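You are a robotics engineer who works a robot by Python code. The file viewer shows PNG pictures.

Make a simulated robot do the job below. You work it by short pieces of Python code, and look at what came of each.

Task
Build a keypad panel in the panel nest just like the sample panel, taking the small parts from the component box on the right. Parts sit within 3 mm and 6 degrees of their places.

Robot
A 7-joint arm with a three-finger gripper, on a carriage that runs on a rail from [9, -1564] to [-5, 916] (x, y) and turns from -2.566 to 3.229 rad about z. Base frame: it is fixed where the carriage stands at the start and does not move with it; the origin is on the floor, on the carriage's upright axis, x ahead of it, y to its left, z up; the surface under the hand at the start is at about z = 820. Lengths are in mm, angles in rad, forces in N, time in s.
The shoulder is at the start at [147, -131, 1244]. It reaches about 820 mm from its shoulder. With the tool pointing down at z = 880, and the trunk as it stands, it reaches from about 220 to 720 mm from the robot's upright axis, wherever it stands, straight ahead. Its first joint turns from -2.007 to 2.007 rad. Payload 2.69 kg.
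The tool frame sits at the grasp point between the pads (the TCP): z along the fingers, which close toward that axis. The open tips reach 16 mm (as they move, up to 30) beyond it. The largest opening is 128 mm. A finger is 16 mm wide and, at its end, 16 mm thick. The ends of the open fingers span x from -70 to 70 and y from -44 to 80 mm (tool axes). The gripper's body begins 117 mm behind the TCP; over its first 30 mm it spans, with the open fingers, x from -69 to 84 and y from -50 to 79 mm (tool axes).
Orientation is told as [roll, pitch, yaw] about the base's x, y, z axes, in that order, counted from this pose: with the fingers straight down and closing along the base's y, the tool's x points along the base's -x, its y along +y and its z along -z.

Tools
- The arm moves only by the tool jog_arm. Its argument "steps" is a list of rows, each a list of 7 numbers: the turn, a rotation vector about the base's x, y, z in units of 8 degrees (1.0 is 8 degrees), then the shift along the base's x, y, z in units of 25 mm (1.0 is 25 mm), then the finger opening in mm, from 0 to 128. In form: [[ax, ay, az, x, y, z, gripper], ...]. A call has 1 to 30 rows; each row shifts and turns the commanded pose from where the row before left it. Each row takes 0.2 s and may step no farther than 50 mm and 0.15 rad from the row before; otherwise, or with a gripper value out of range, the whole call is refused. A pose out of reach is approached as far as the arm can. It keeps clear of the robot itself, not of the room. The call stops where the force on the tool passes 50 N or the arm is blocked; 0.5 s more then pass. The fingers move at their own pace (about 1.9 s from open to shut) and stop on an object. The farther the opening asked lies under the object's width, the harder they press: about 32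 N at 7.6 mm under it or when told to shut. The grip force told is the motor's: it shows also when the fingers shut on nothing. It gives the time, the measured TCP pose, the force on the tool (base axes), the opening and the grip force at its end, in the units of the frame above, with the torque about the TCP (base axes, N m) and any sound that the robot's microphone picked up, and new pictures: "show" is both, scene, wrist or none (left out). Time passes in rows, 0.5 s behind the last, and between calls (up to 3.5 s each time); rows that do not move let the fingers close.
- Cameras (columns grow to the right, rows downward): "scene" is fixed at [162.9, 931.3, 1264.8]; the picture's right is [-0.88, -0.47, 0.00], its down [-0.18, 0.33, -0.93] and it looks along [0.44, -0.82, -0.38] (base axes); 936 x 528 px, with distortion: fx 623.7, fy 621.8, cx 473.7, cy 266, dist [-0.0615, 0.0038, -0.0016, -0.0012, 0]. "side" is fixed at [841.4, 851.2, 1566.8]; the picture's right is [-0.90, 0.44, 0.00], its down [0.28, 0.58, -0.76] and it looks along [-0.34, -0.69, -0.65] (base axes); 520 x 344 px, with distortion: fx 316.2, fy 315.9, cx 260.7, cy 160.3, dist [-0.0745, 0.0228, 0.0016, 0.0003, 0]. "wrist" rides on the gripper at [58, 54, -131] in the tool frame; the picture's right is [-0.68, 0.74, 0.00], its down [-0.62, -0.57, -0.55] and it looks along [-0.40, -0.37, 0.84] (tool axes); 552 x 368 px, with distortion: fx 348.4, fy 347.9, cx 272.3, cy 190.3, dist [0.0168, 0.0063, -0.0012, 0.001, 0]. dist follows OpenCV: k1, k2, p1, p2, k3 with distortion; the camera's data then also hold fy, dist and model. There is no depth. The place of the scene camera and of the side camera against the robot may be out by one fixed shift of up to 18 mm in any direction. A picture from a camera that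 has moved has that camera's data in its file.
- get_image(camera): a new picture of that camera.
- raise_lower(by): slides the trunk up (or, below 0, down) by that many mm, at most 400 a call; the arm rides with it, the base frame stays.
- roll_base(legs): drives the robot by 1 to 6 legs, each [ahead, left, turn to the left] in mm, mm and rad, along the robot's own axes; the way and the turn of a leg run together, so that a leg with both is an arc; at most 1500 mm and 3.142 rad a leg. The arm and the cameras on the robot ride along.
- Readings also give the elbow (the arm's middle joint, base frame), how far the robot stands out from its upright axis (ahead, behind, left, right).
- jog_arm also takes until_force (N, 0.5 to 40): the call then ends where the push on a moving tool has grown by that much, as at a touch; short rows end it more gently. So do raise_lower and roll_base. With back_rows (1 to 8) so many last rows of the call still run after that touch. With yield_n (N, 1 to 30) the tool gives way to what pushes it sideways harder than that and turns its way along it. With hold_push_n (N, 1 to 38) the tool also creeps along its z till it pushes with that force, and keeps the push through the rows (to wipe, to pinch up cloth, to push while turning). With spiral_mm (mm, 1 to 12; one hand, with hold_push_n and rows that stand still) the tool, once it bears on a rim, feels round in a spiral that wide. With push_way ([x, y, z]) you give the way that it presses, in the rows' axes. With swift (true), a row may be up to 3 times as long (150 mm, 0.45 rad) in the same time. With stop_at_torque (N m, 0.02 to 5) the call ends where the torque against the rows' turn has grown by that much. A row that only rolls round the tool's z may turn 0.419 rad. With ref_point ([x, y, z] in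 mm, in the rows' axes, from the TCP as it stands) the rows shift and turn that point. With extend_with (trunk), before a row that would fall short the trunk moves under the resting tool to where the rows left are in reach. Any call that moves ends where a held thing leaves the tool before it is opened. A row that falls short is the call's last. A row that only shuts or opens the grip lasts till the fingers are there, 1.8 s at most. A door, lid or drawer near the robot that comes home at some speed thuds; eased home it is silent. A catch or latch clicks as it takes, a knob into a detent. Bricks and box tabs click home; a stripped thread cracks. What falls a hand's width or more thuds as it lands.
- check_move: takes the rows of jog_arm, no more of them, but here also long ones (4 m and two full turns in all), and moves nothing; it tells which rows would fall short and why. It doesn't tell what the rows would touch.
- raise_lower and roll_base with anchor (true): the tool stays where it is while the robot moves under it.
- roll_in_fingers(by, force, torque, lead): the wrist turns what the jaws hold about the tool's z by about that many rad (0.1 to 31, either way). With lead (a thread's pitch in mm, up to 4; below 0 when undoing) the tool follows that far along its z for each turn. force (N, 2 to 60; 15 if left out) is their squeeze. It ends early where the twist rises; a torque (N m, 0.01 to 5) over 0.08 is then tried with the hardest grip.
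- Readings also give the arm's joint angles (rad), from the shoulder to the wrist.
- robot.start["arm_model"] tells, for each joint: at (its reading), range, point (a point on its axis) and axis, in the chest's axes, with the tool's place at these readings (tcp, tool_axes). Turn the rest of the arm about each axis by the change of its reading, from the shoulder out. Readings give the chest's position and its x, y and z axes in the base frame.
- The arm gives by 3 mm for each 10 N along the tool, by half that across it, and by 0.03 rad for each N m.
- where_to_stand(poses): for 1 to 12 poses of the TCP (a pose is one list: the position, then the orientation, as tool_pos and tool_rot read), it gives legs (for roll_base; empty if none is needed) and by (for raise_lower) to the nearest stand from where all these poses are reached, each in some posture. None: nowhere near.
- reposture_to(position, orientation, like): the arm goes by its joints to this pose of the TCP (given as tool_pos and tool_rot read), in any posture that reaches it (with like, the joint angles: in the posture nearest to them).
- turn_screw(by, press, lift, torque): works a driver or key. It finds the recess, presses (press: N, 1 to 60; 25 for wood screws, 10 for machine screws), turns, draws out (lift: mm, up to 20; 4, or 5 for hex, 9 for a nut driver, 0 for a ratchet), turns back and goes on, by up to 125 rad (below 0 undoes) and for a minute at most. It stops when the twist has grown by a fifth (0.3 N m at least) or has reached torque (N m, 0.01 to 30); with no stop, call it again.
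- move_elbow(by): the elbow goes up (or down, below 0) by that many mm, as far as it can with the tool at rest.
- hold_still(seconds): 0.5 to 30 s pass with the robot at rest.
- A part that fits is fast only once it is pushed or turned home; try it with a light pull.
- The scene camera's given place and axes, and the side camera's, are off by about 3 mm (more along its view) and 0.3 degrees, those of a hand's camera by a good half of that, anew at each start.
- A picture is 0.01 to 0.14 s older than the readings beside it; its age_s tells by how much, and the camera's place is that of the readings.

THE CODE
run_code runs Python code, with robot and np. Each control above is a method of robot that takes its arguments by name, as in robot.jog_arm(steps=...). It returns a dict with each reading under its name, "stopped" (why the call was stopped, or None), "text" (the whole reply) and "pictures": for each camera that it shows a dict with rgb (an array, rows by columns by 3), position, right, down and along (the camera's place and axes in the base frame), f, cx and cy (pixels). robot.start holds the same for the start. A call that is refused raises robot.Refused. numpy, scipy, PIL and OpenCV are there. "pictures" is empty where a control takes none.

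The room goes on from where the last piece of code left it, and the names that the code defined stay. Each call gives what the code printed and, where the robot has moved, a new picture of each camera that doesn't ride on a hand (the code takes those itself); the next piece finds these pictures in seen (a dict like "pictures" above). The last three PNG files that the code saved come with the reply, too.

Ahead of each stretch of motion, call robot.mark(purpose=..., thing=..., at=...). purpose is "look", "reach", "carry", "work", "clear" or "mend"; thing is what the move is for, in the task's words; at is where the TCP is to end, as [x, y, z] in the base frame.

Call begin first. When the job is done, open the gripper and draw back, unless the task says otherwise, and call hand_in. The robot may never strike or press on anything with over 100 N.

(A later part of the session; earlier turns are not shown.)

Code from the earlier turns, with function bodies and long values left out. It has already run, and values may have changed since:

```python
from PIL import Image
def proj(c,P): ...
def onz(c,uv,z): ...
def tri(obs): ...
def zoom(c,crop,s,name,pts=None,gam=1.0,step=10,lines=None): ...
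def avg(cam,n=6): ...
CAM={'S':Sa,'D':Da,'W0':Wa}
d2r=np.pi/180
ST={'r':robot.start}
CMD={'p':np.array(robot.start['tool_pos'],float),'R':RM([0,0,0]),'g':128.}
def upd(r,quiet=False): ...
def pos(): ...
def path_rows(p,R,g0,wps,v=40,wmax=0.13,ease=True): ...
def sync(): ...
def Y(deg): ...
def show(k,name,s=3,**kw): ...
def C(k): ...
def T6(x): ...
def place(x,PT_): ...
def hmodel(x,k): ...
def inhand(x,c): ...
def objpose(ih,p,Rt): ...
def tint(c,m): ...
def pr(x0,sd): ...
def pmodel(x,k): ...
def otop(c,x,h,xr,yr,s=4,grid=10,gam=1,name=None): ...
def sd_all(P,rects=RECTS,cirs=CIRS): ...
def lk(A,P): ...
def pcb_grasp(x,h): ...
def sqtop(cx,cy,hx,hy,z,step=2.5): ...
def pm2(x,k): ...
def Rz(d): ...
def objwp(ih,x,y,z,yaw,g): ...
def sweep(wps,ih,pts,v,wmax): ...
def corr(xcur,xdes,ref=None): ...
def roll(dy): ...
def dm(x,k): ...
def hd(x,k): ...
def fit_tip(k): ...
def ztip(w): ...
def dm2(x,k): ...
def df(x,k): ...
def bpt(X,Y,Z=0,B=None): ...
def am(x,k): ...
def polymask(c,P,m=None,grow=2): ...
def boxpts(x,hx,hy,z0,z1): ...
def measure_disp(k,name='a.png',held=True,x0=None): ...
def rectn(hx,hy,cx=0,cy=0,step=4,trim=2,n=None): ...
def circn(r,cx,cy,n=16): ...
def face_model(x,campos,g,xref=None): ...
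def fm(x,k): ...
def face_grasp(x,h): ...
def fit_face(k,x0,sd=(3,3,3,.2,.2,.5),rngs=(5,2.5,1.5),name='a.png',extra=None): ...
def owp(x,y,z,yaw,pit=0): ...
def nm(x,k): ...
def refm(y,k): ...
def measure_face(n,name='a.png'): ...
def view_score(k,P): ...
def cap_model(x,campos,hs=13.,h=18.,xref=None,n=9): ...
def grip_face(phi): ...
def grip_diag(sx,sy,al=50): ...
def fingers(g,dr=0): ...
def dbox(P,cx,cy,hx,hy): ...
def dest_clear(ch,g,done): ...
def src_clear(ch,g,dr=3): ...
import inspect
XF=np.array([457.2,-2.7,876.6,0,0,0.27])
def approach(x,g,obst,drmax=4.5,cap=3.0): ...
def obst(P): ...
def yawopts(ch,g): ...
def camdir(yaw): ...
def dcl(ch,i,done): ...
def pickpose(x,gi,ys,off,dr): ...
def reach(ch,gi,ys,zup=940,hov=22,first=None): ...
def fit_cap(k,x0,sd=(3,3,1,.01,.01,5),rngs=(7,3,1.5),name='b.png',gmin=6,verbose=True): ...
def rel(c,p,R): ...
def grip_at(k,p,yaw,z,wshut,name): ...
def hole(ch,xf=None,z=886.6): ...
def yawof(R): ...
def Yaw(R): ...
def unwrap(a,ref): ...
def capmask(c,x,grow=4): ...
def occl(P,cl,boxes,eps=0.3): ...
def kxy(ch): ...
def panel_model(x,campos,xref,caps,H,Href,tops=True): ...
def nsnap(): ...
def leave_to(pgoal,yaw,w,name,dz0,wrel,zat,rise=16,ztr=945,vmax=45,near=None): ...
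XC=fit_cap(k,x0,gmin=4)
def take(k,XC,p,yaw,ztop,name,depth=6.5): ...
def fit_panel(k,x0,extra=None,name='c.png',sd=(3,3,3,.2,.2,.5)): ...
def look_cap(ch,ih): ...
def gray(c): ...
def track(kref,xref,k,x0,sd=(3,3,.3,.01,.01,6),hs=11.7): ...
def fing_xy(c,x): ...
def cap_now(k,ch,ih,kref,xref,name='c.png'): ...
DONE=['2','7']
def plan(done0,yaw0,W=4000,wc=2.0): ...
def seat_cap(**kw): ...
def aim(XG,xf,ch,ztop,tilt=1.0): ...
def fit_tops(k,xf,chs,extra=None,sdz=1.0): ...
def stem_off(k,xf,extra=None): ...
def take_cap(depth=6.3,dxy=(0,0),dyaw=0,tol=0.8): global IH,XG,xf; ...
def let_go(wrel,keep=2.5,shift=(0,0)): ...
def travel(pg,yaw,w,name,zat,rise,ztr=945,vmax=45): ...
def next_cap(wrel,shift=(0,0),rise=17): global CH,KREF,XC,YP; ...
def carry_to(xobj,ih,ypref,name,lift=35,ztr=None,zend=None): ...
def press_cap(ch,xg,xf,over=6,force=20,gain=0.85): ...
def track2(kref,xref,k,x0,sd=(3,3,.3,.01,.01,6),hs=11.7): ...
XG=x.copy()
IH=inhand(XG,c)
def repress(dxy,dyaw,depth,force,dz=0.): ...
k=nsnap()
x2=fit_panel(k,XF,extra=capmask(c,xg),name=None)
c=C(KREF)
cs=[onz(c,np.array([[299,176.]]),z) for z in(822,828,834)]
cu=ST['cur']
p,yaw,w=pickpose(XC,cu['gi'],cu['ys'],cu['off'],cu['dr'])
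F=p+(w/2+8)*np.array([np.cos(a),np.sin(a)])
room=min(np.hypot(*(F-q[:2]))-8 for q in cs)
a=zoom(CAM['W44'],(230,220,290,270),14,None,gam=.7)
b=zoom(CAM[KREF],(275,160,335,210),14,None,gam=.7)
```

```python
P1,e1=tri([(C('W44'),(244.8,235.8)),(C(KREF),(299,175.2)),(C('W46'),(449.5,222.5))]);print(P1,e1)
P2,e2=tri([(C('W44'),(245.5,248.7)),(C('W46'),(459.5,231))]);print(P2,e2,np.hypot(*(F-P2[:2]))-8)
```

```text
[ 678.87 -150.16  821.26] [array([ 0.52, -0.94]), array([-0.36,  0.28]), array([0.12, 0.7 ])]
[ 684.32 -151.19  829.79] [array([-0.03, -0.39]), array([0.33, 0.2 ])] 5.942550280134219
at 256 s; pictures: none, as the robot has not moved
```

```python
ST['off']=np.array([0.5,1.2,0.])
take_cap(depth=6.3,dyaw=-1.0,tol=1.0)
```

```text
before closing: off by [-0.18 -1.96 -0.18] yaw 0.4 match 0.996
t 258.7 pos [661.1, -186.7, 861.4] rpy [-0.06  0.29 84.51] F [0.7, 0.3, 0.0] T [0.0, -0.02, 0.0] w 31.2 gf 32.0 stop None
   > mean force: [0.2, -0.01, -0.14]
   > joints allow a turn about the tool's z of: [4.363, -1.571]
in hand [-0.88 -2.79 24.5 ] match 0.993 turned 1.2 gaps [ 0.12 -0.22 -0.41]
t 261.3 pos [512.5, -98.3, 922.6] rpy [-0.4  -0.06 40.05] F [-0.7, 0.0, -0.3] T [0.0, -0.02, -0.01] w 31.2 gf 31.6 stop None
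   > joints allow a turn about the tool's z of: [3.316, -2.793]
    err [-0.26 -0.81  0.5 ] q [0.557, -1.29, 0.782, 1.511, -0.271, 0.988, -0.222]
face [457.85  -2.65 875.25   0.28  -0.83   0.42] [0.06 0.07 0.23 0.14 0.19 0.05] 0.14 136
in hand [-0.78 -2.71 24.32] match 0.992 foot-hole [-0.59 -0.09] top over face 22.9 tilt/yaw [-0.36  0.35 -0.42]
finger gaps [ 0.04 -0.11 -0.39] finger room [('2', 0.6), ('5', 2.5), ('6', 2.0)]
off [ 1.06  0.57 -1.66] seated caps (array([ 0.55, -0.65, -0.17, 11.51]), array([0.08, 0.07, 0.07, 0.17]), 94)
at 261 s; pictures: scene, side, c.png
```

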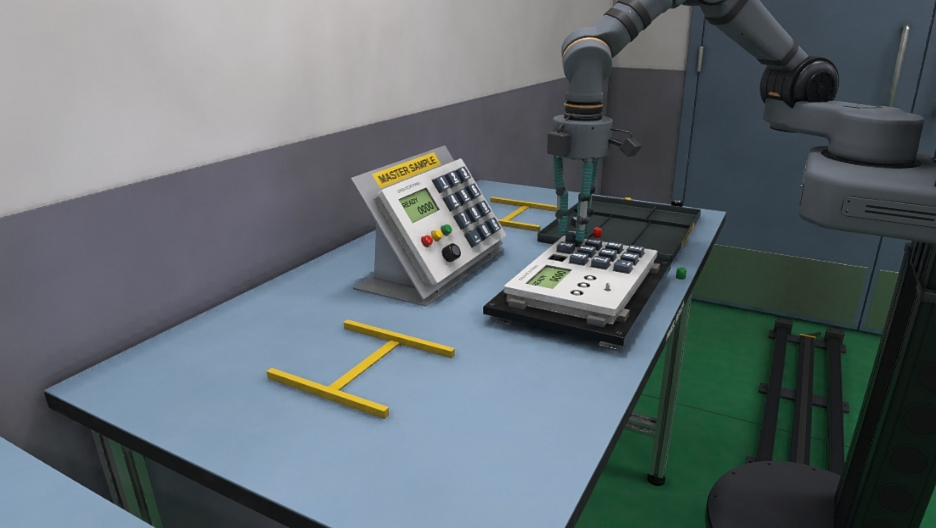

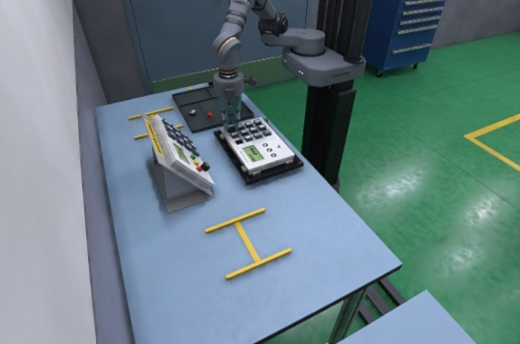

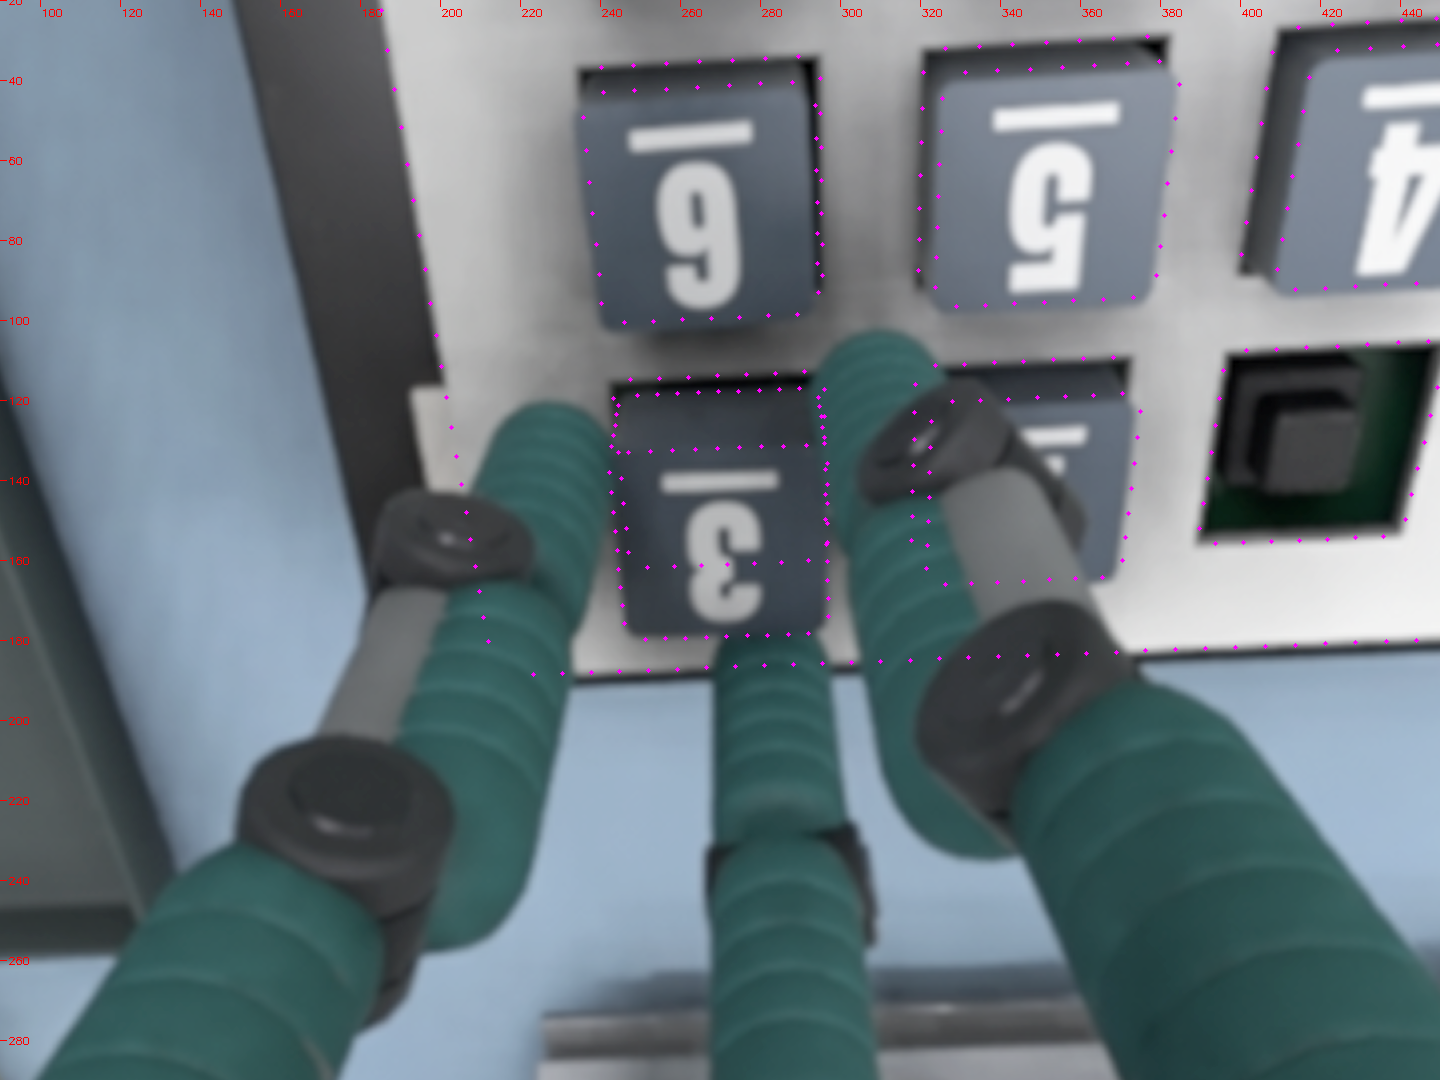

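```python
k='W%d'%(ST['n']-1);c=C(k)
xf=fit_panel(k,XF,extra=capmask(c,XG),name=None,sd=(3,3,3,.04,.04,.5));t,R=T6(XG);so=stem_off(k,xf,capmask(c,XG))
print((t+R@[0,0,-18]-hole('3',xf)[:3])[:2],XG[2]-xf[2],XG[3:]-xf[3:],so)
exec(inspect.getsource(fit_panel).replace("sd=(3,3,3,.2,.2,.5)","sd=(3,3,3,.07,.07,.5)"))
ST['bias']=(float(np.clip(so[0][0]*.6,-.4,.4)),-0.45,0.2)
def feel_in(push=15,w=1.5):
    robot.mark(purpose='work',thing=ST['held'],at=(pos()-[0,0,6]).tolist())
    r=upd(robot.jog_arm(steps=[[0,0,0,0,0,0,CMD['g']]]*8,hold_push_n=push,spiral_mm=w));sync();return r
ok=seat_cap(gain=0.7,force=18);print(ok)
```

```text
face [457.85  -2.65 875.25   0.27  -0.83   0.41] [0.06 0.07 0.23 0.14 0.19 0.05] 0.14 135
[-0.59 -0.09] 22.870145383477052 [-0.35  0.35 -0.42] (array([ 0.55, -0.66, -0.16, 11.51]), array([0.07, 0.06, 0.07, 0.17]), 95)
correction [ 0.63 -0.39 -0.3 ]
t 264.0 pos [513.6, -97.8, 910.9] rpy [-0.06 -0.29 40.45] F [-1.9, 0.6, 4.3] T [-0.19, 0.21, 0.02] w 31.2 gf 31.8 stop stopped in row 9: the force on the tool changed by as much as was asked; the commanded pose now lies on the row's line, as far along as the tool got
   > joints allow a turn about the tool's z of: [3.316, -2.793]
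   > heard: snap
   > stopped in row 9: the force on the tool changed by as much as was asked; the commanded pose now lies on the row's line, as far along as the tool got
face [457.38  -1.59 875.13   0.11  -0.59   0.27] [0.06 0.07 0.18 0.12 0.15 0.05] 0.15 128
in hand [-0.77 -2.65 24.33] match 0.993 foot-hole [ 0.96 -0.21] top over face 11.5 tilt/yaw [0.2  0.17 0.19]
finger gaps [-0.03 -0.07 -0.34] finger room [('2', 0.7), ('5', 2.6), ('6', 2.0)]
True
at 264 s; pictures: scene, side, c.png
```

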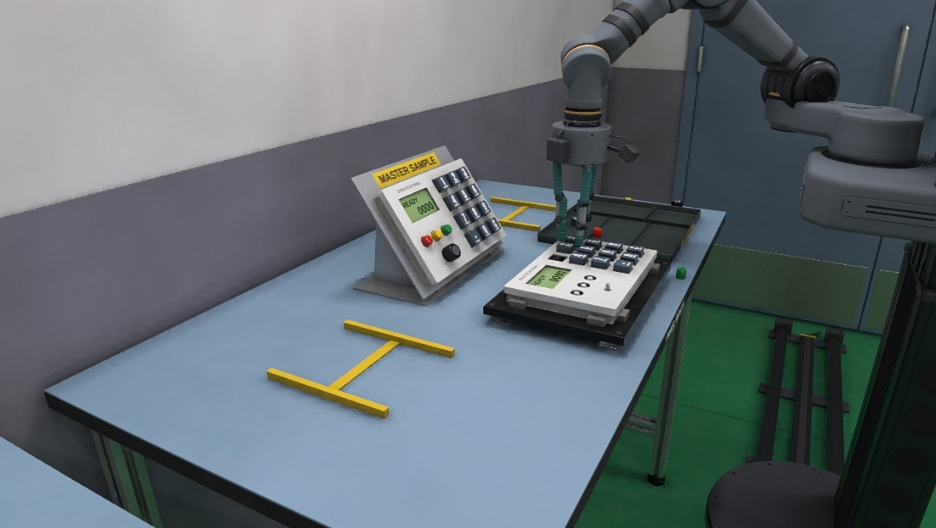

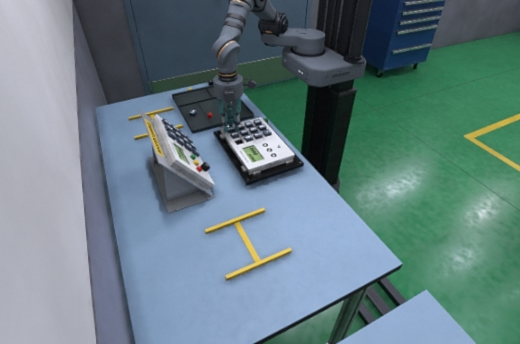

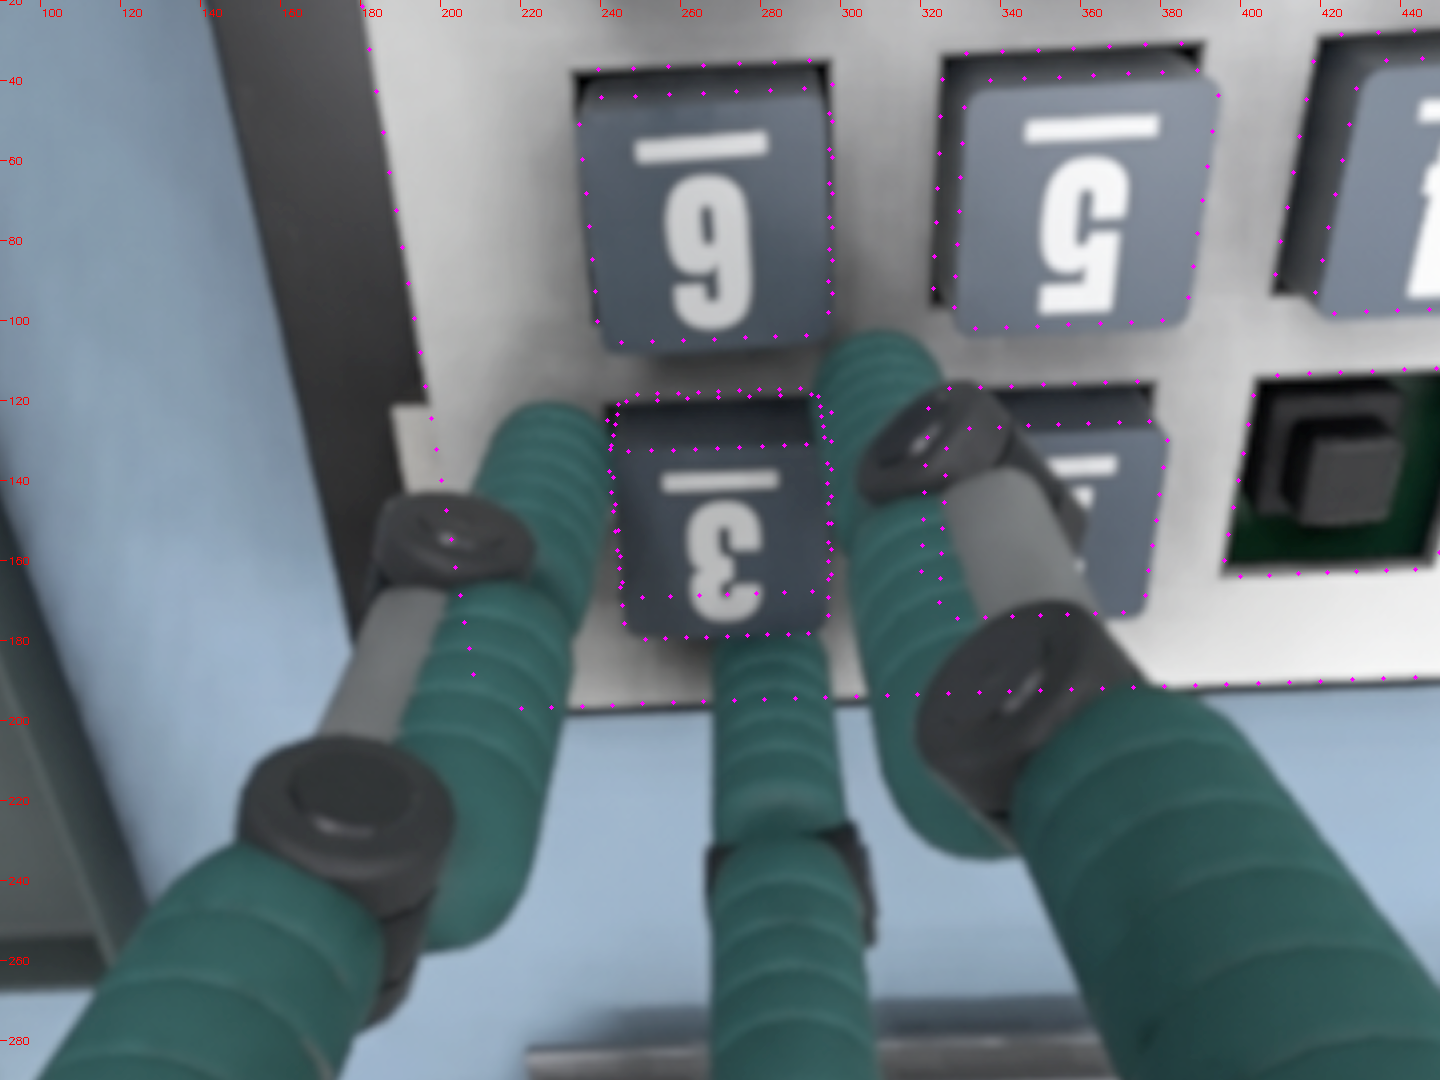

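```python
ST['off']=np.array([0.6,0.8,-0.5]);next_cap(35,shift=(-0.2,-0.2))
```

```text
t 265.2 pos [515.1, -99.6, 910.7] rpy [-0.17 -0.57 40.62] F [-0.1, 1.3, -0.3] T [0.04, 0.01, -0.02] w 35.2 gf 0.5 stop None
   > joints allow a turn about the tool's z of: [3.316, -2.793]
t 267.6 pos [594.5, -356.0, 894.6] rpy [ 0.   -0.06  2.58] F [0.2, -0.6, 0.1] T [-0.01, 0.0, 0.0] w 40.1 gf 0.0 stop None
   > joints allow a turn about the tool's z of: [3.142, -2.793]
    err [ 0.13 -2.38  0.9 ] [ 0.   -0.06 -0.29] q [0.838, -0.977, 0.859, 1.477, -0.25, 0.941, -0.155] chest z 1150.5
cap [ 593.3  -356.37  841.67    0.      0.   -134.98] sd [0.18 0.15 0.55 0.01 0.01 0.39] med 0.11 n 46
moved [-0.08  0.72 -0.33  0.    0.   -0.19]
at 268 s; pictures: scene, side, a.png, b.png
```

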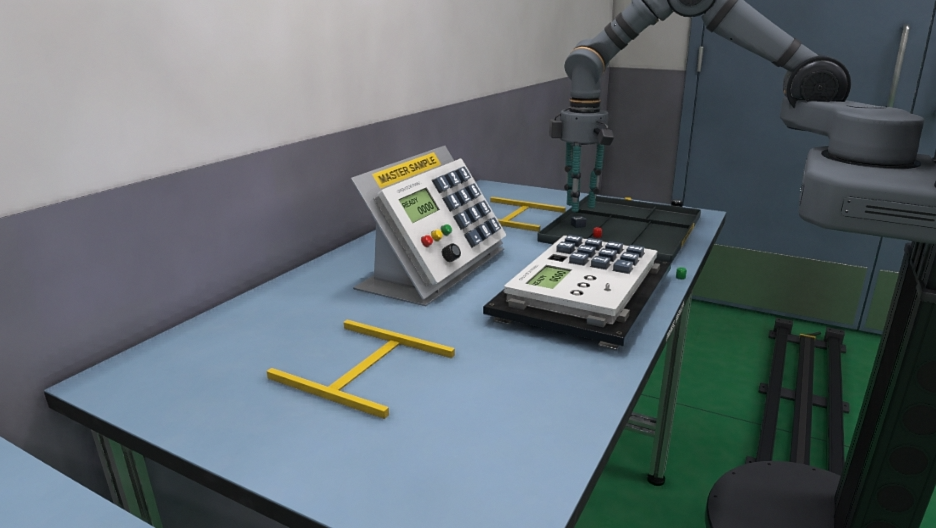

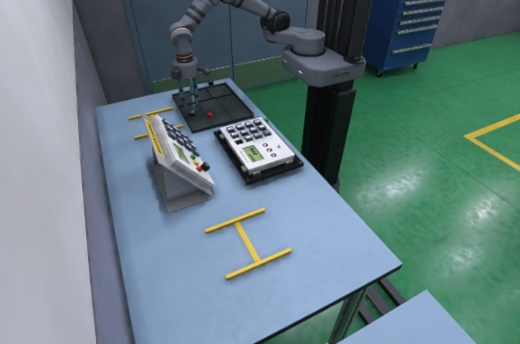

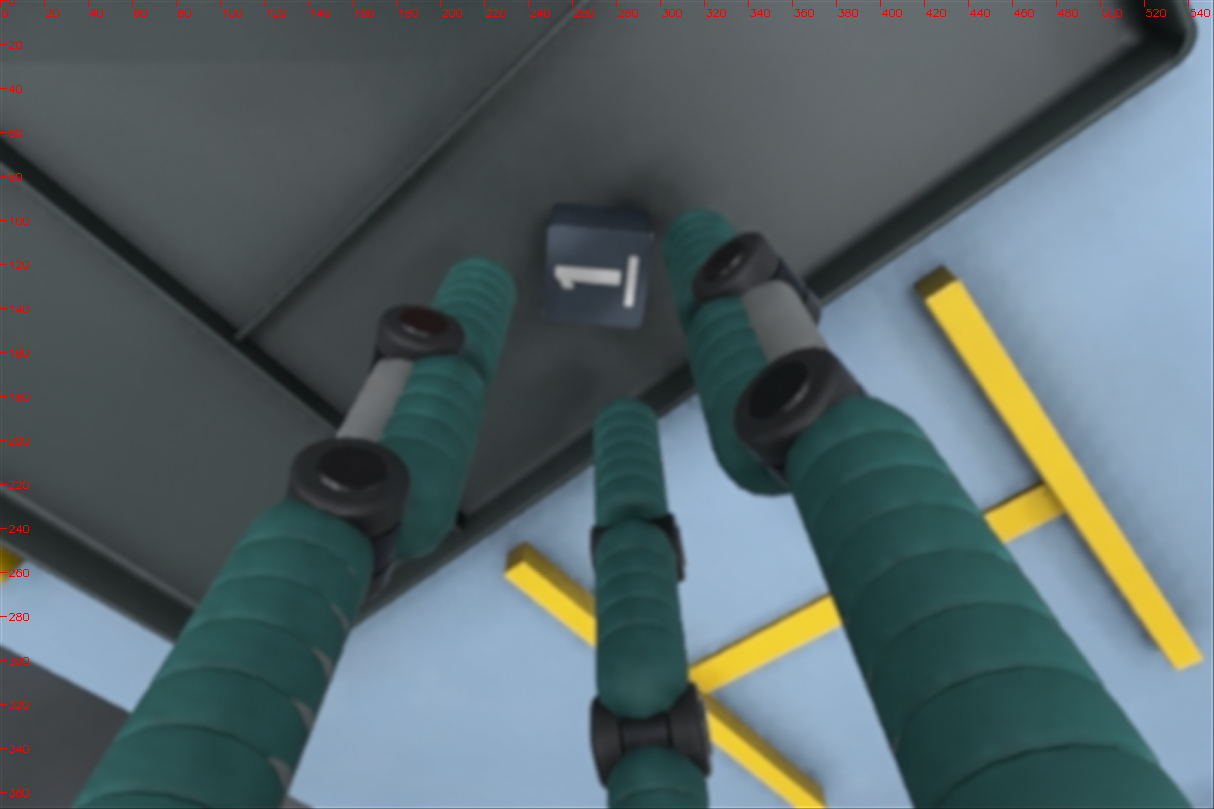

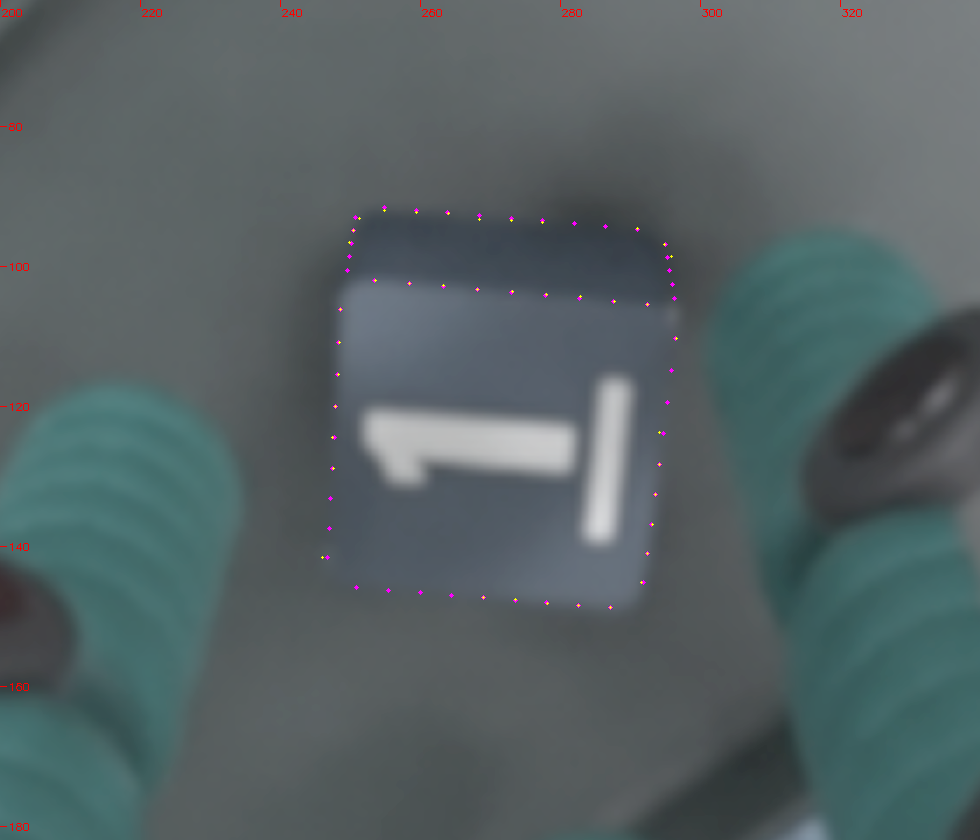

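```python
ST['off']=np.array([-0.3,1.0,0.])
take_cap(depth=6.5,dyaw=1.0,tol=1.0)
```

```text
before closing: off by [-0.75 -1.42 -2.06] yaw 0.0 match 0.994
t 270.8 pos [594.8, -353.8, 864.3] rpy [-0.11  0.06  3.84] F [-0.7, -1.0, -0.5] T [0.04, 0.01, 0.04] w 30.7 gf 31.5 stop None
   > mean force: [-0.24, -0.14, -0.08]
   > joints allow a turn about the tool's z of: [3.142, -2.793]
in hand [ 0.45 -2.82 24.15] match 0.991 turned 1.1 gaps [-0.18 -0.54 -0.41]
t 275.5 pos [512.7, -21.6, 925.3] rpy [  0.    -0.06 137.8 ] F [0.7, 0.4, 0.1] T [-0.02, 0.01, -0.02] w 30.7 gf 31.6 stop None
   > joints allow a turn about the tool's z of: [4.887, -1.047]
    err [ 0.99 -0.47  3.55] q [0.319, -1.143, 0.836, 1.377, -0.291, 1.087, -1.876]
face [458.65  -2.81 876.54   0.1   -0.09   0.38] [0.04 0.04 0.08 0.05 0.06 0.03] 0.15 218
in hand [ 0.3  -2.78 24.39] match 0.980 foot-hole [-1.66 -0.12] top over face 24.2 tilt/yaw [-0.06  0.27 -0.38]
finger gaps [-0.21 -0.63 -0.26] finger room [('2', 1.2), ('5', 2.7), ('4', 1.5)]
off [ 1.07  0.61 -3.4 ] seated caps (array([ 0.6 , -0.41,  0.01, 10.73]), array([0.05, 0.03, 0.03, 0.08]), 227)
at 276 s; pictures: scene, side, c.png
```

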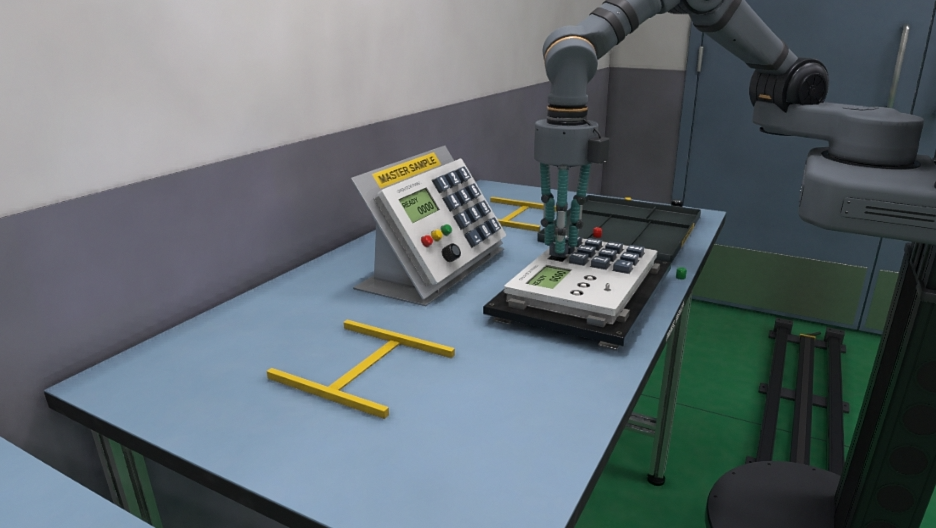

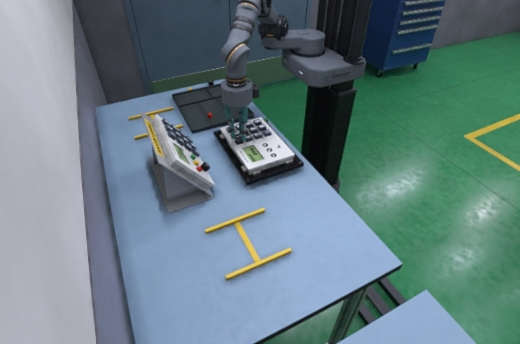

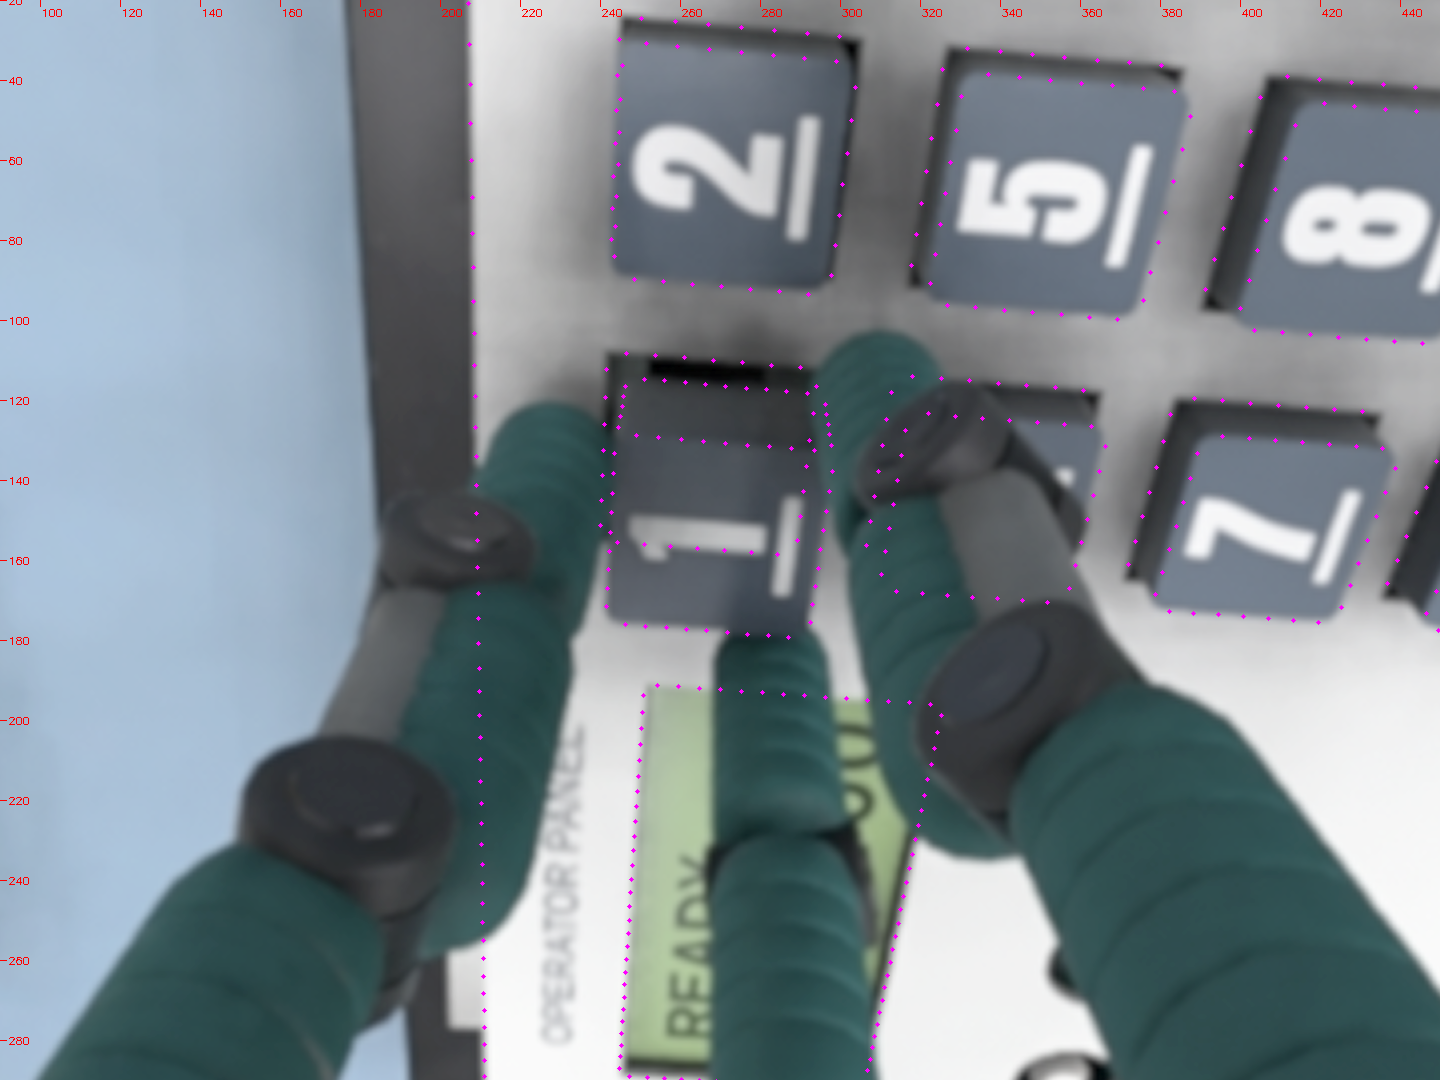

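```python
ST['bias']=(0.35,-0.45,0.0)
ok=seat_cap(gain=0.75,force=19,over=5);print(ok)
```

```text
correction [ 1.4  -0.26 -0.31]
t 277.6 pos [514.1, -23.1, 910.2] rpy [ -0.52  -0.23 138.25] F [-0.1, 1.0, 8.8] T [-0.05, 0.1, 0.04] w 30.7 gf 31.6 stop None
   > joints allow a turn about the tool's z of: [4.887, -1.047]
   > heard: snap
face [457.91  -3.27 875.41   0.12  -0.02   0.29] [0.04 0.04 0.07 0.04 0.04 0.02] 0.13 208
in hand [ 0.28 -2.76 24.37] match 0.978 foot-hole [0.38 0.13] top over face 9.7 tilt/yaw [ 0.36 -0.05  0.21]
finger gaps [-0.23 -0.62 -0.24] finger room [('2', 1.2), ('5', 2.7), ('4', 1.5)]
True
at 278 s; pictures: scene, side, c.png
```

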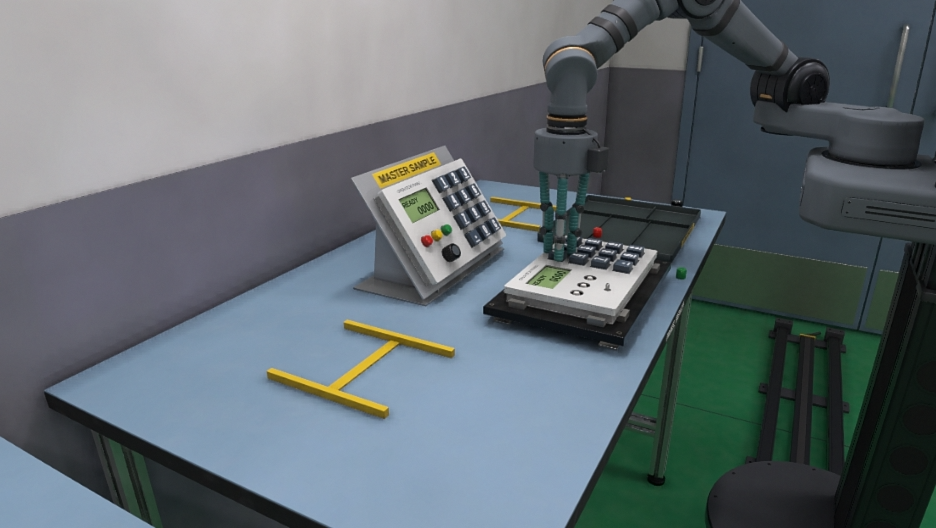

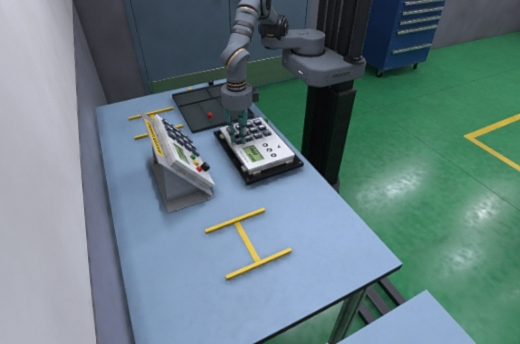

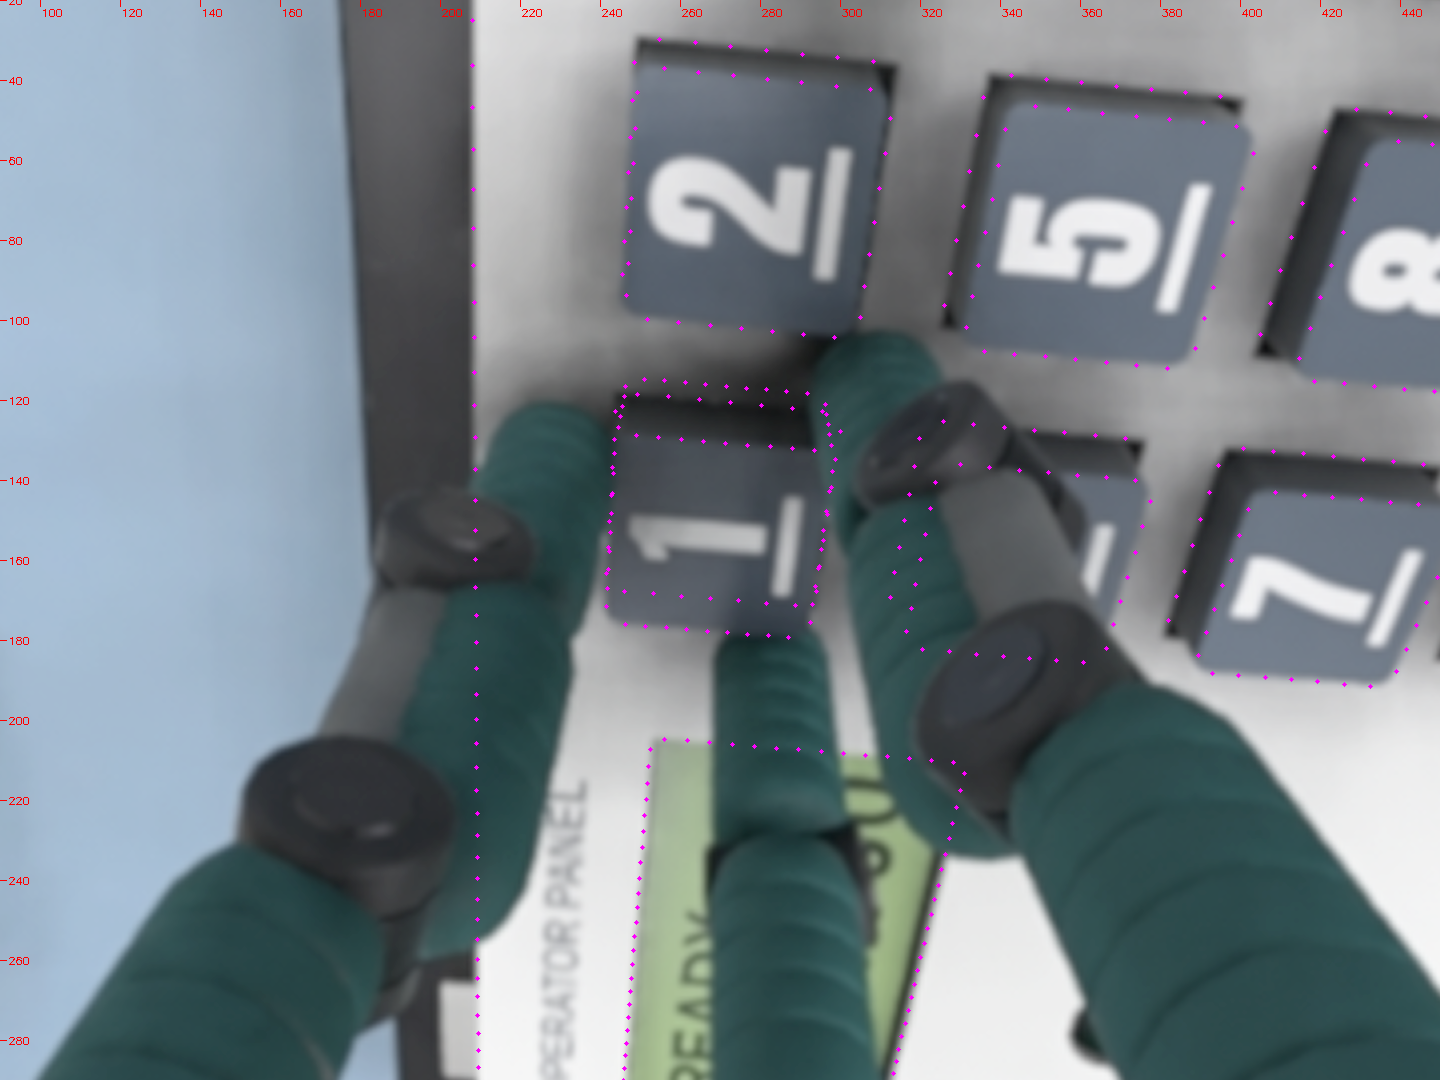

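```python
r=let_go(34.6);assert 'heard' not in r['text']
ST['off']=np.array([0.5,1.0,-0.5])
LENS={'yellow':np.array([542.2,-583.0,837.]),'red':np.array([532.4,-306.0,842.]),'green':np.array([329.9,-168.3,837.])}
def travel(pg,yaw,w,name,zat,rise,ztr=945,vmax=45,slow=(6,4,2)):
    p0=CMD['p'].copy();y0=ST['yaw']=unwrap(Yaw(CMD['R']),ST['yaw']);pg=np.array(pg,float);d=pg[:2]-p0[:2];L=np.linalg.norm(d);u=d/L
    robot.mark(purpose='reach',thing=name,at=[float(pg[0]),float(pg[1]),float(zat)])
    wps=[(p0+[0,0,rise],None,None),(np.r_[p0[:2]+u*min(30,L*.2),ztr],Y(y0+(yaw-y0)*.1),w),(np.r_[pg[:2]-u*min(20,L*.2),ztr-(12 if L>200 else 0)],Y(y0+(yaw-y0)*.95),w),(pg+[0,0,sum(slow)],Y(yaw),w)]
    rows,p,R,g=path_rows(CMD['p'],CMD['R'],CMD['g'],wps,vmax,0.145,True);rows+=[[0,0,0,0,0,-dz/25,g] for dz in slow];assert len(rows)<=30
    t=robot.check_move(steps=rows)['text'];assert 'every row is in reach' in t,t
    r=upd(robot.jog_arm(steps=rows));assert not r['stopped'];CMD['p'],CMD['R'],CMD['g']=pg,R,g;ST['yaw']=yaw;print('    err',pos()-pg,'q',r['joint angles']);return r
q=LENS['yellow'];travel(np.r_[q[:2]+[0,-0.8],q[2]+29.5+16]+ST['off'],60,25,'yellow lens',q[2]+29.1-7.5,17)
KREF=nsnap();show(KREF,'a.png',2.2);c=C(KREF);u=proj(c,q-[0,0,8]);zoom(c,(int(u[0]-50),int(u[1]-45),int(u[0]+50),int(u[1]+45)),10,'b.png',pts=[proj(c,q),proj(c,q-[0,0,18])]);
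```

```text
t 279.5 pos [514.4, -23.5, 910.6] rpy [ -0.52  -0.23 138.25] F [0.8, 0.3, 0.8] T [0.02, 0.02, 0.04] w 34.7 gf 0.1 stop None
   > joints allow a turn about the tool's z of: [4.887, -1.047]
t 283.7 pos [545.6, -584.1, 887.1] rpy [-0.23 -0.11 59.76] F [-0.5, 1.5, -0.4] T [0.03, 0.04, 0.02] w 31.2 gf 19.0 stop None
   > joints allow a turn about the tool's z of: [4.712, -1.396]
   > heard: pop
    err [ 2.9 -1.3  5.1] q [1.08, -0.737, 0.881, 1.478, -0.239, 0.908, -1.625]
at 284 s; pictures: scene, side, a.png, b.png
```

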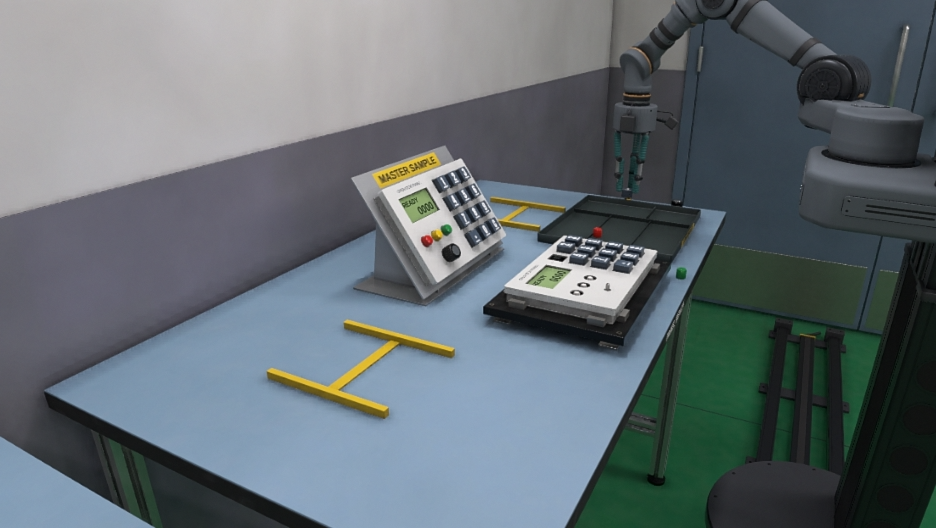

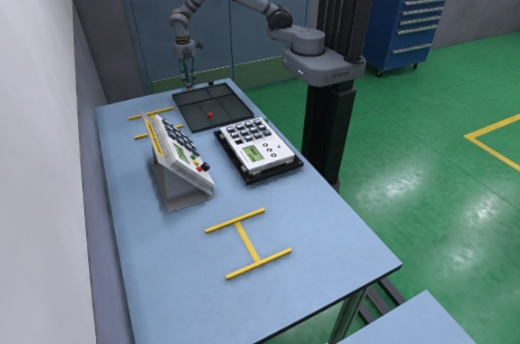

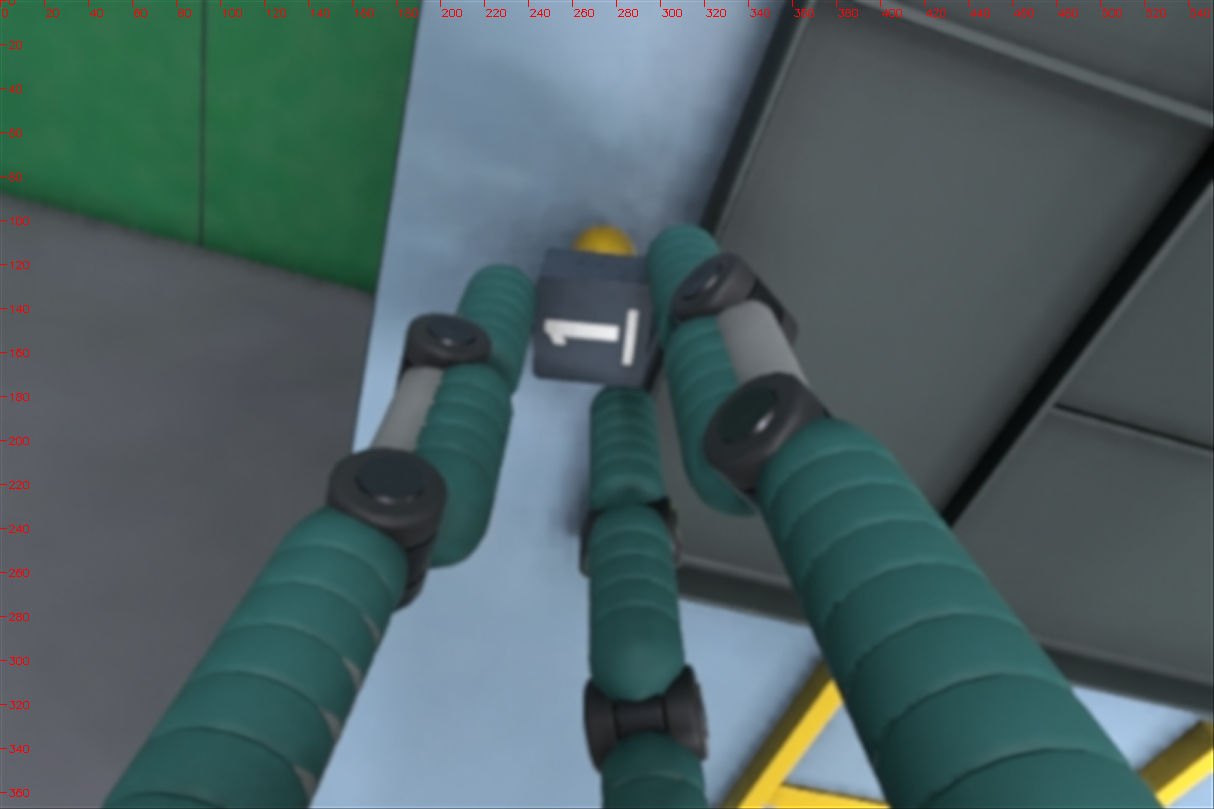

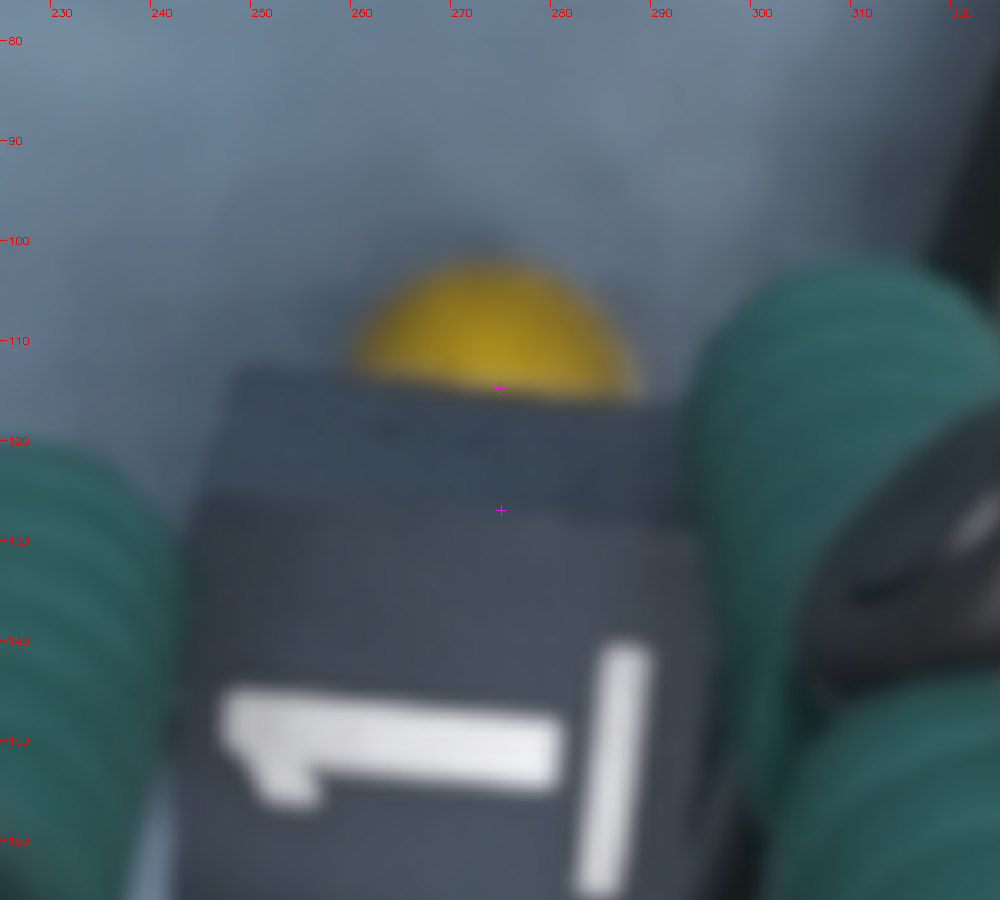

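```python
KL=KREF;DONE.remove('1')
KREF=[k_ for k_ in CAM if k_[0]=='W' and 'tp' in CAM[k_] and np.linalg.norm(CAM[k_]['tp']-[594.5,-356,894.6])<1][0];print(KREF)
c=C(KL);x0=objpose((np.r_[IH[0][:2],26],IH[1]),c['P'],c['R'])
x,q=track2(KREF,XC,KL,x0,sd=(3,3,2,5,5,6));print(x,q,inhand(x,c)[0])
x=fit_cap(KL,x,sd=(2,2,1.5,5,5,3),rngs=(3,2,1.3),gmin=3,name='b.png');print(inhand(x,c)[0],dbox(fing_xy(c,x),0,0,13,13)-8)
s3,_=avg('scene',12);CAM['S71']=s3;cs=C('S71');L=[]
for ch in DONE:
    L.append(proj(cs,place(XF,(np.array([[a_*13+kxy(ch)[0],b_*13+kxy(ch)[1],10.2] for a_,b_ in((1,1),(1,-1),(-1,-1),(-1,1),(1,1))]),np.zeros((5,3))))[0]))
L.append(proj(cs,place(XF,(np.array([[a_*88.3,b_*133.6,0] for a_,b_ in((1,1),(1,-1),(-1,-1),(-1,1),(1,1))]),np.zeros((5,3))))[0]))
zoom(s3,(490,220,680,340),8,'a.png',gam=.8,lines=L);
```

```text
W102
[ 546.5  -585.2   859.4    -0.89    1.67  -77.83] 0.9787560888844689 [ 0.74 -2.56 27.38]
cap [ 546.77 -584.94  858.64    2.14    2.59  -77.58] sd [0.35 0.19 0.75 0.53 1.14 0.78] med 0.1 n 31
[ 0.38 -2.66 28.14] [-0.1  -0.16 -0.13]
at 284 s; pictures: b.png, a.png
```

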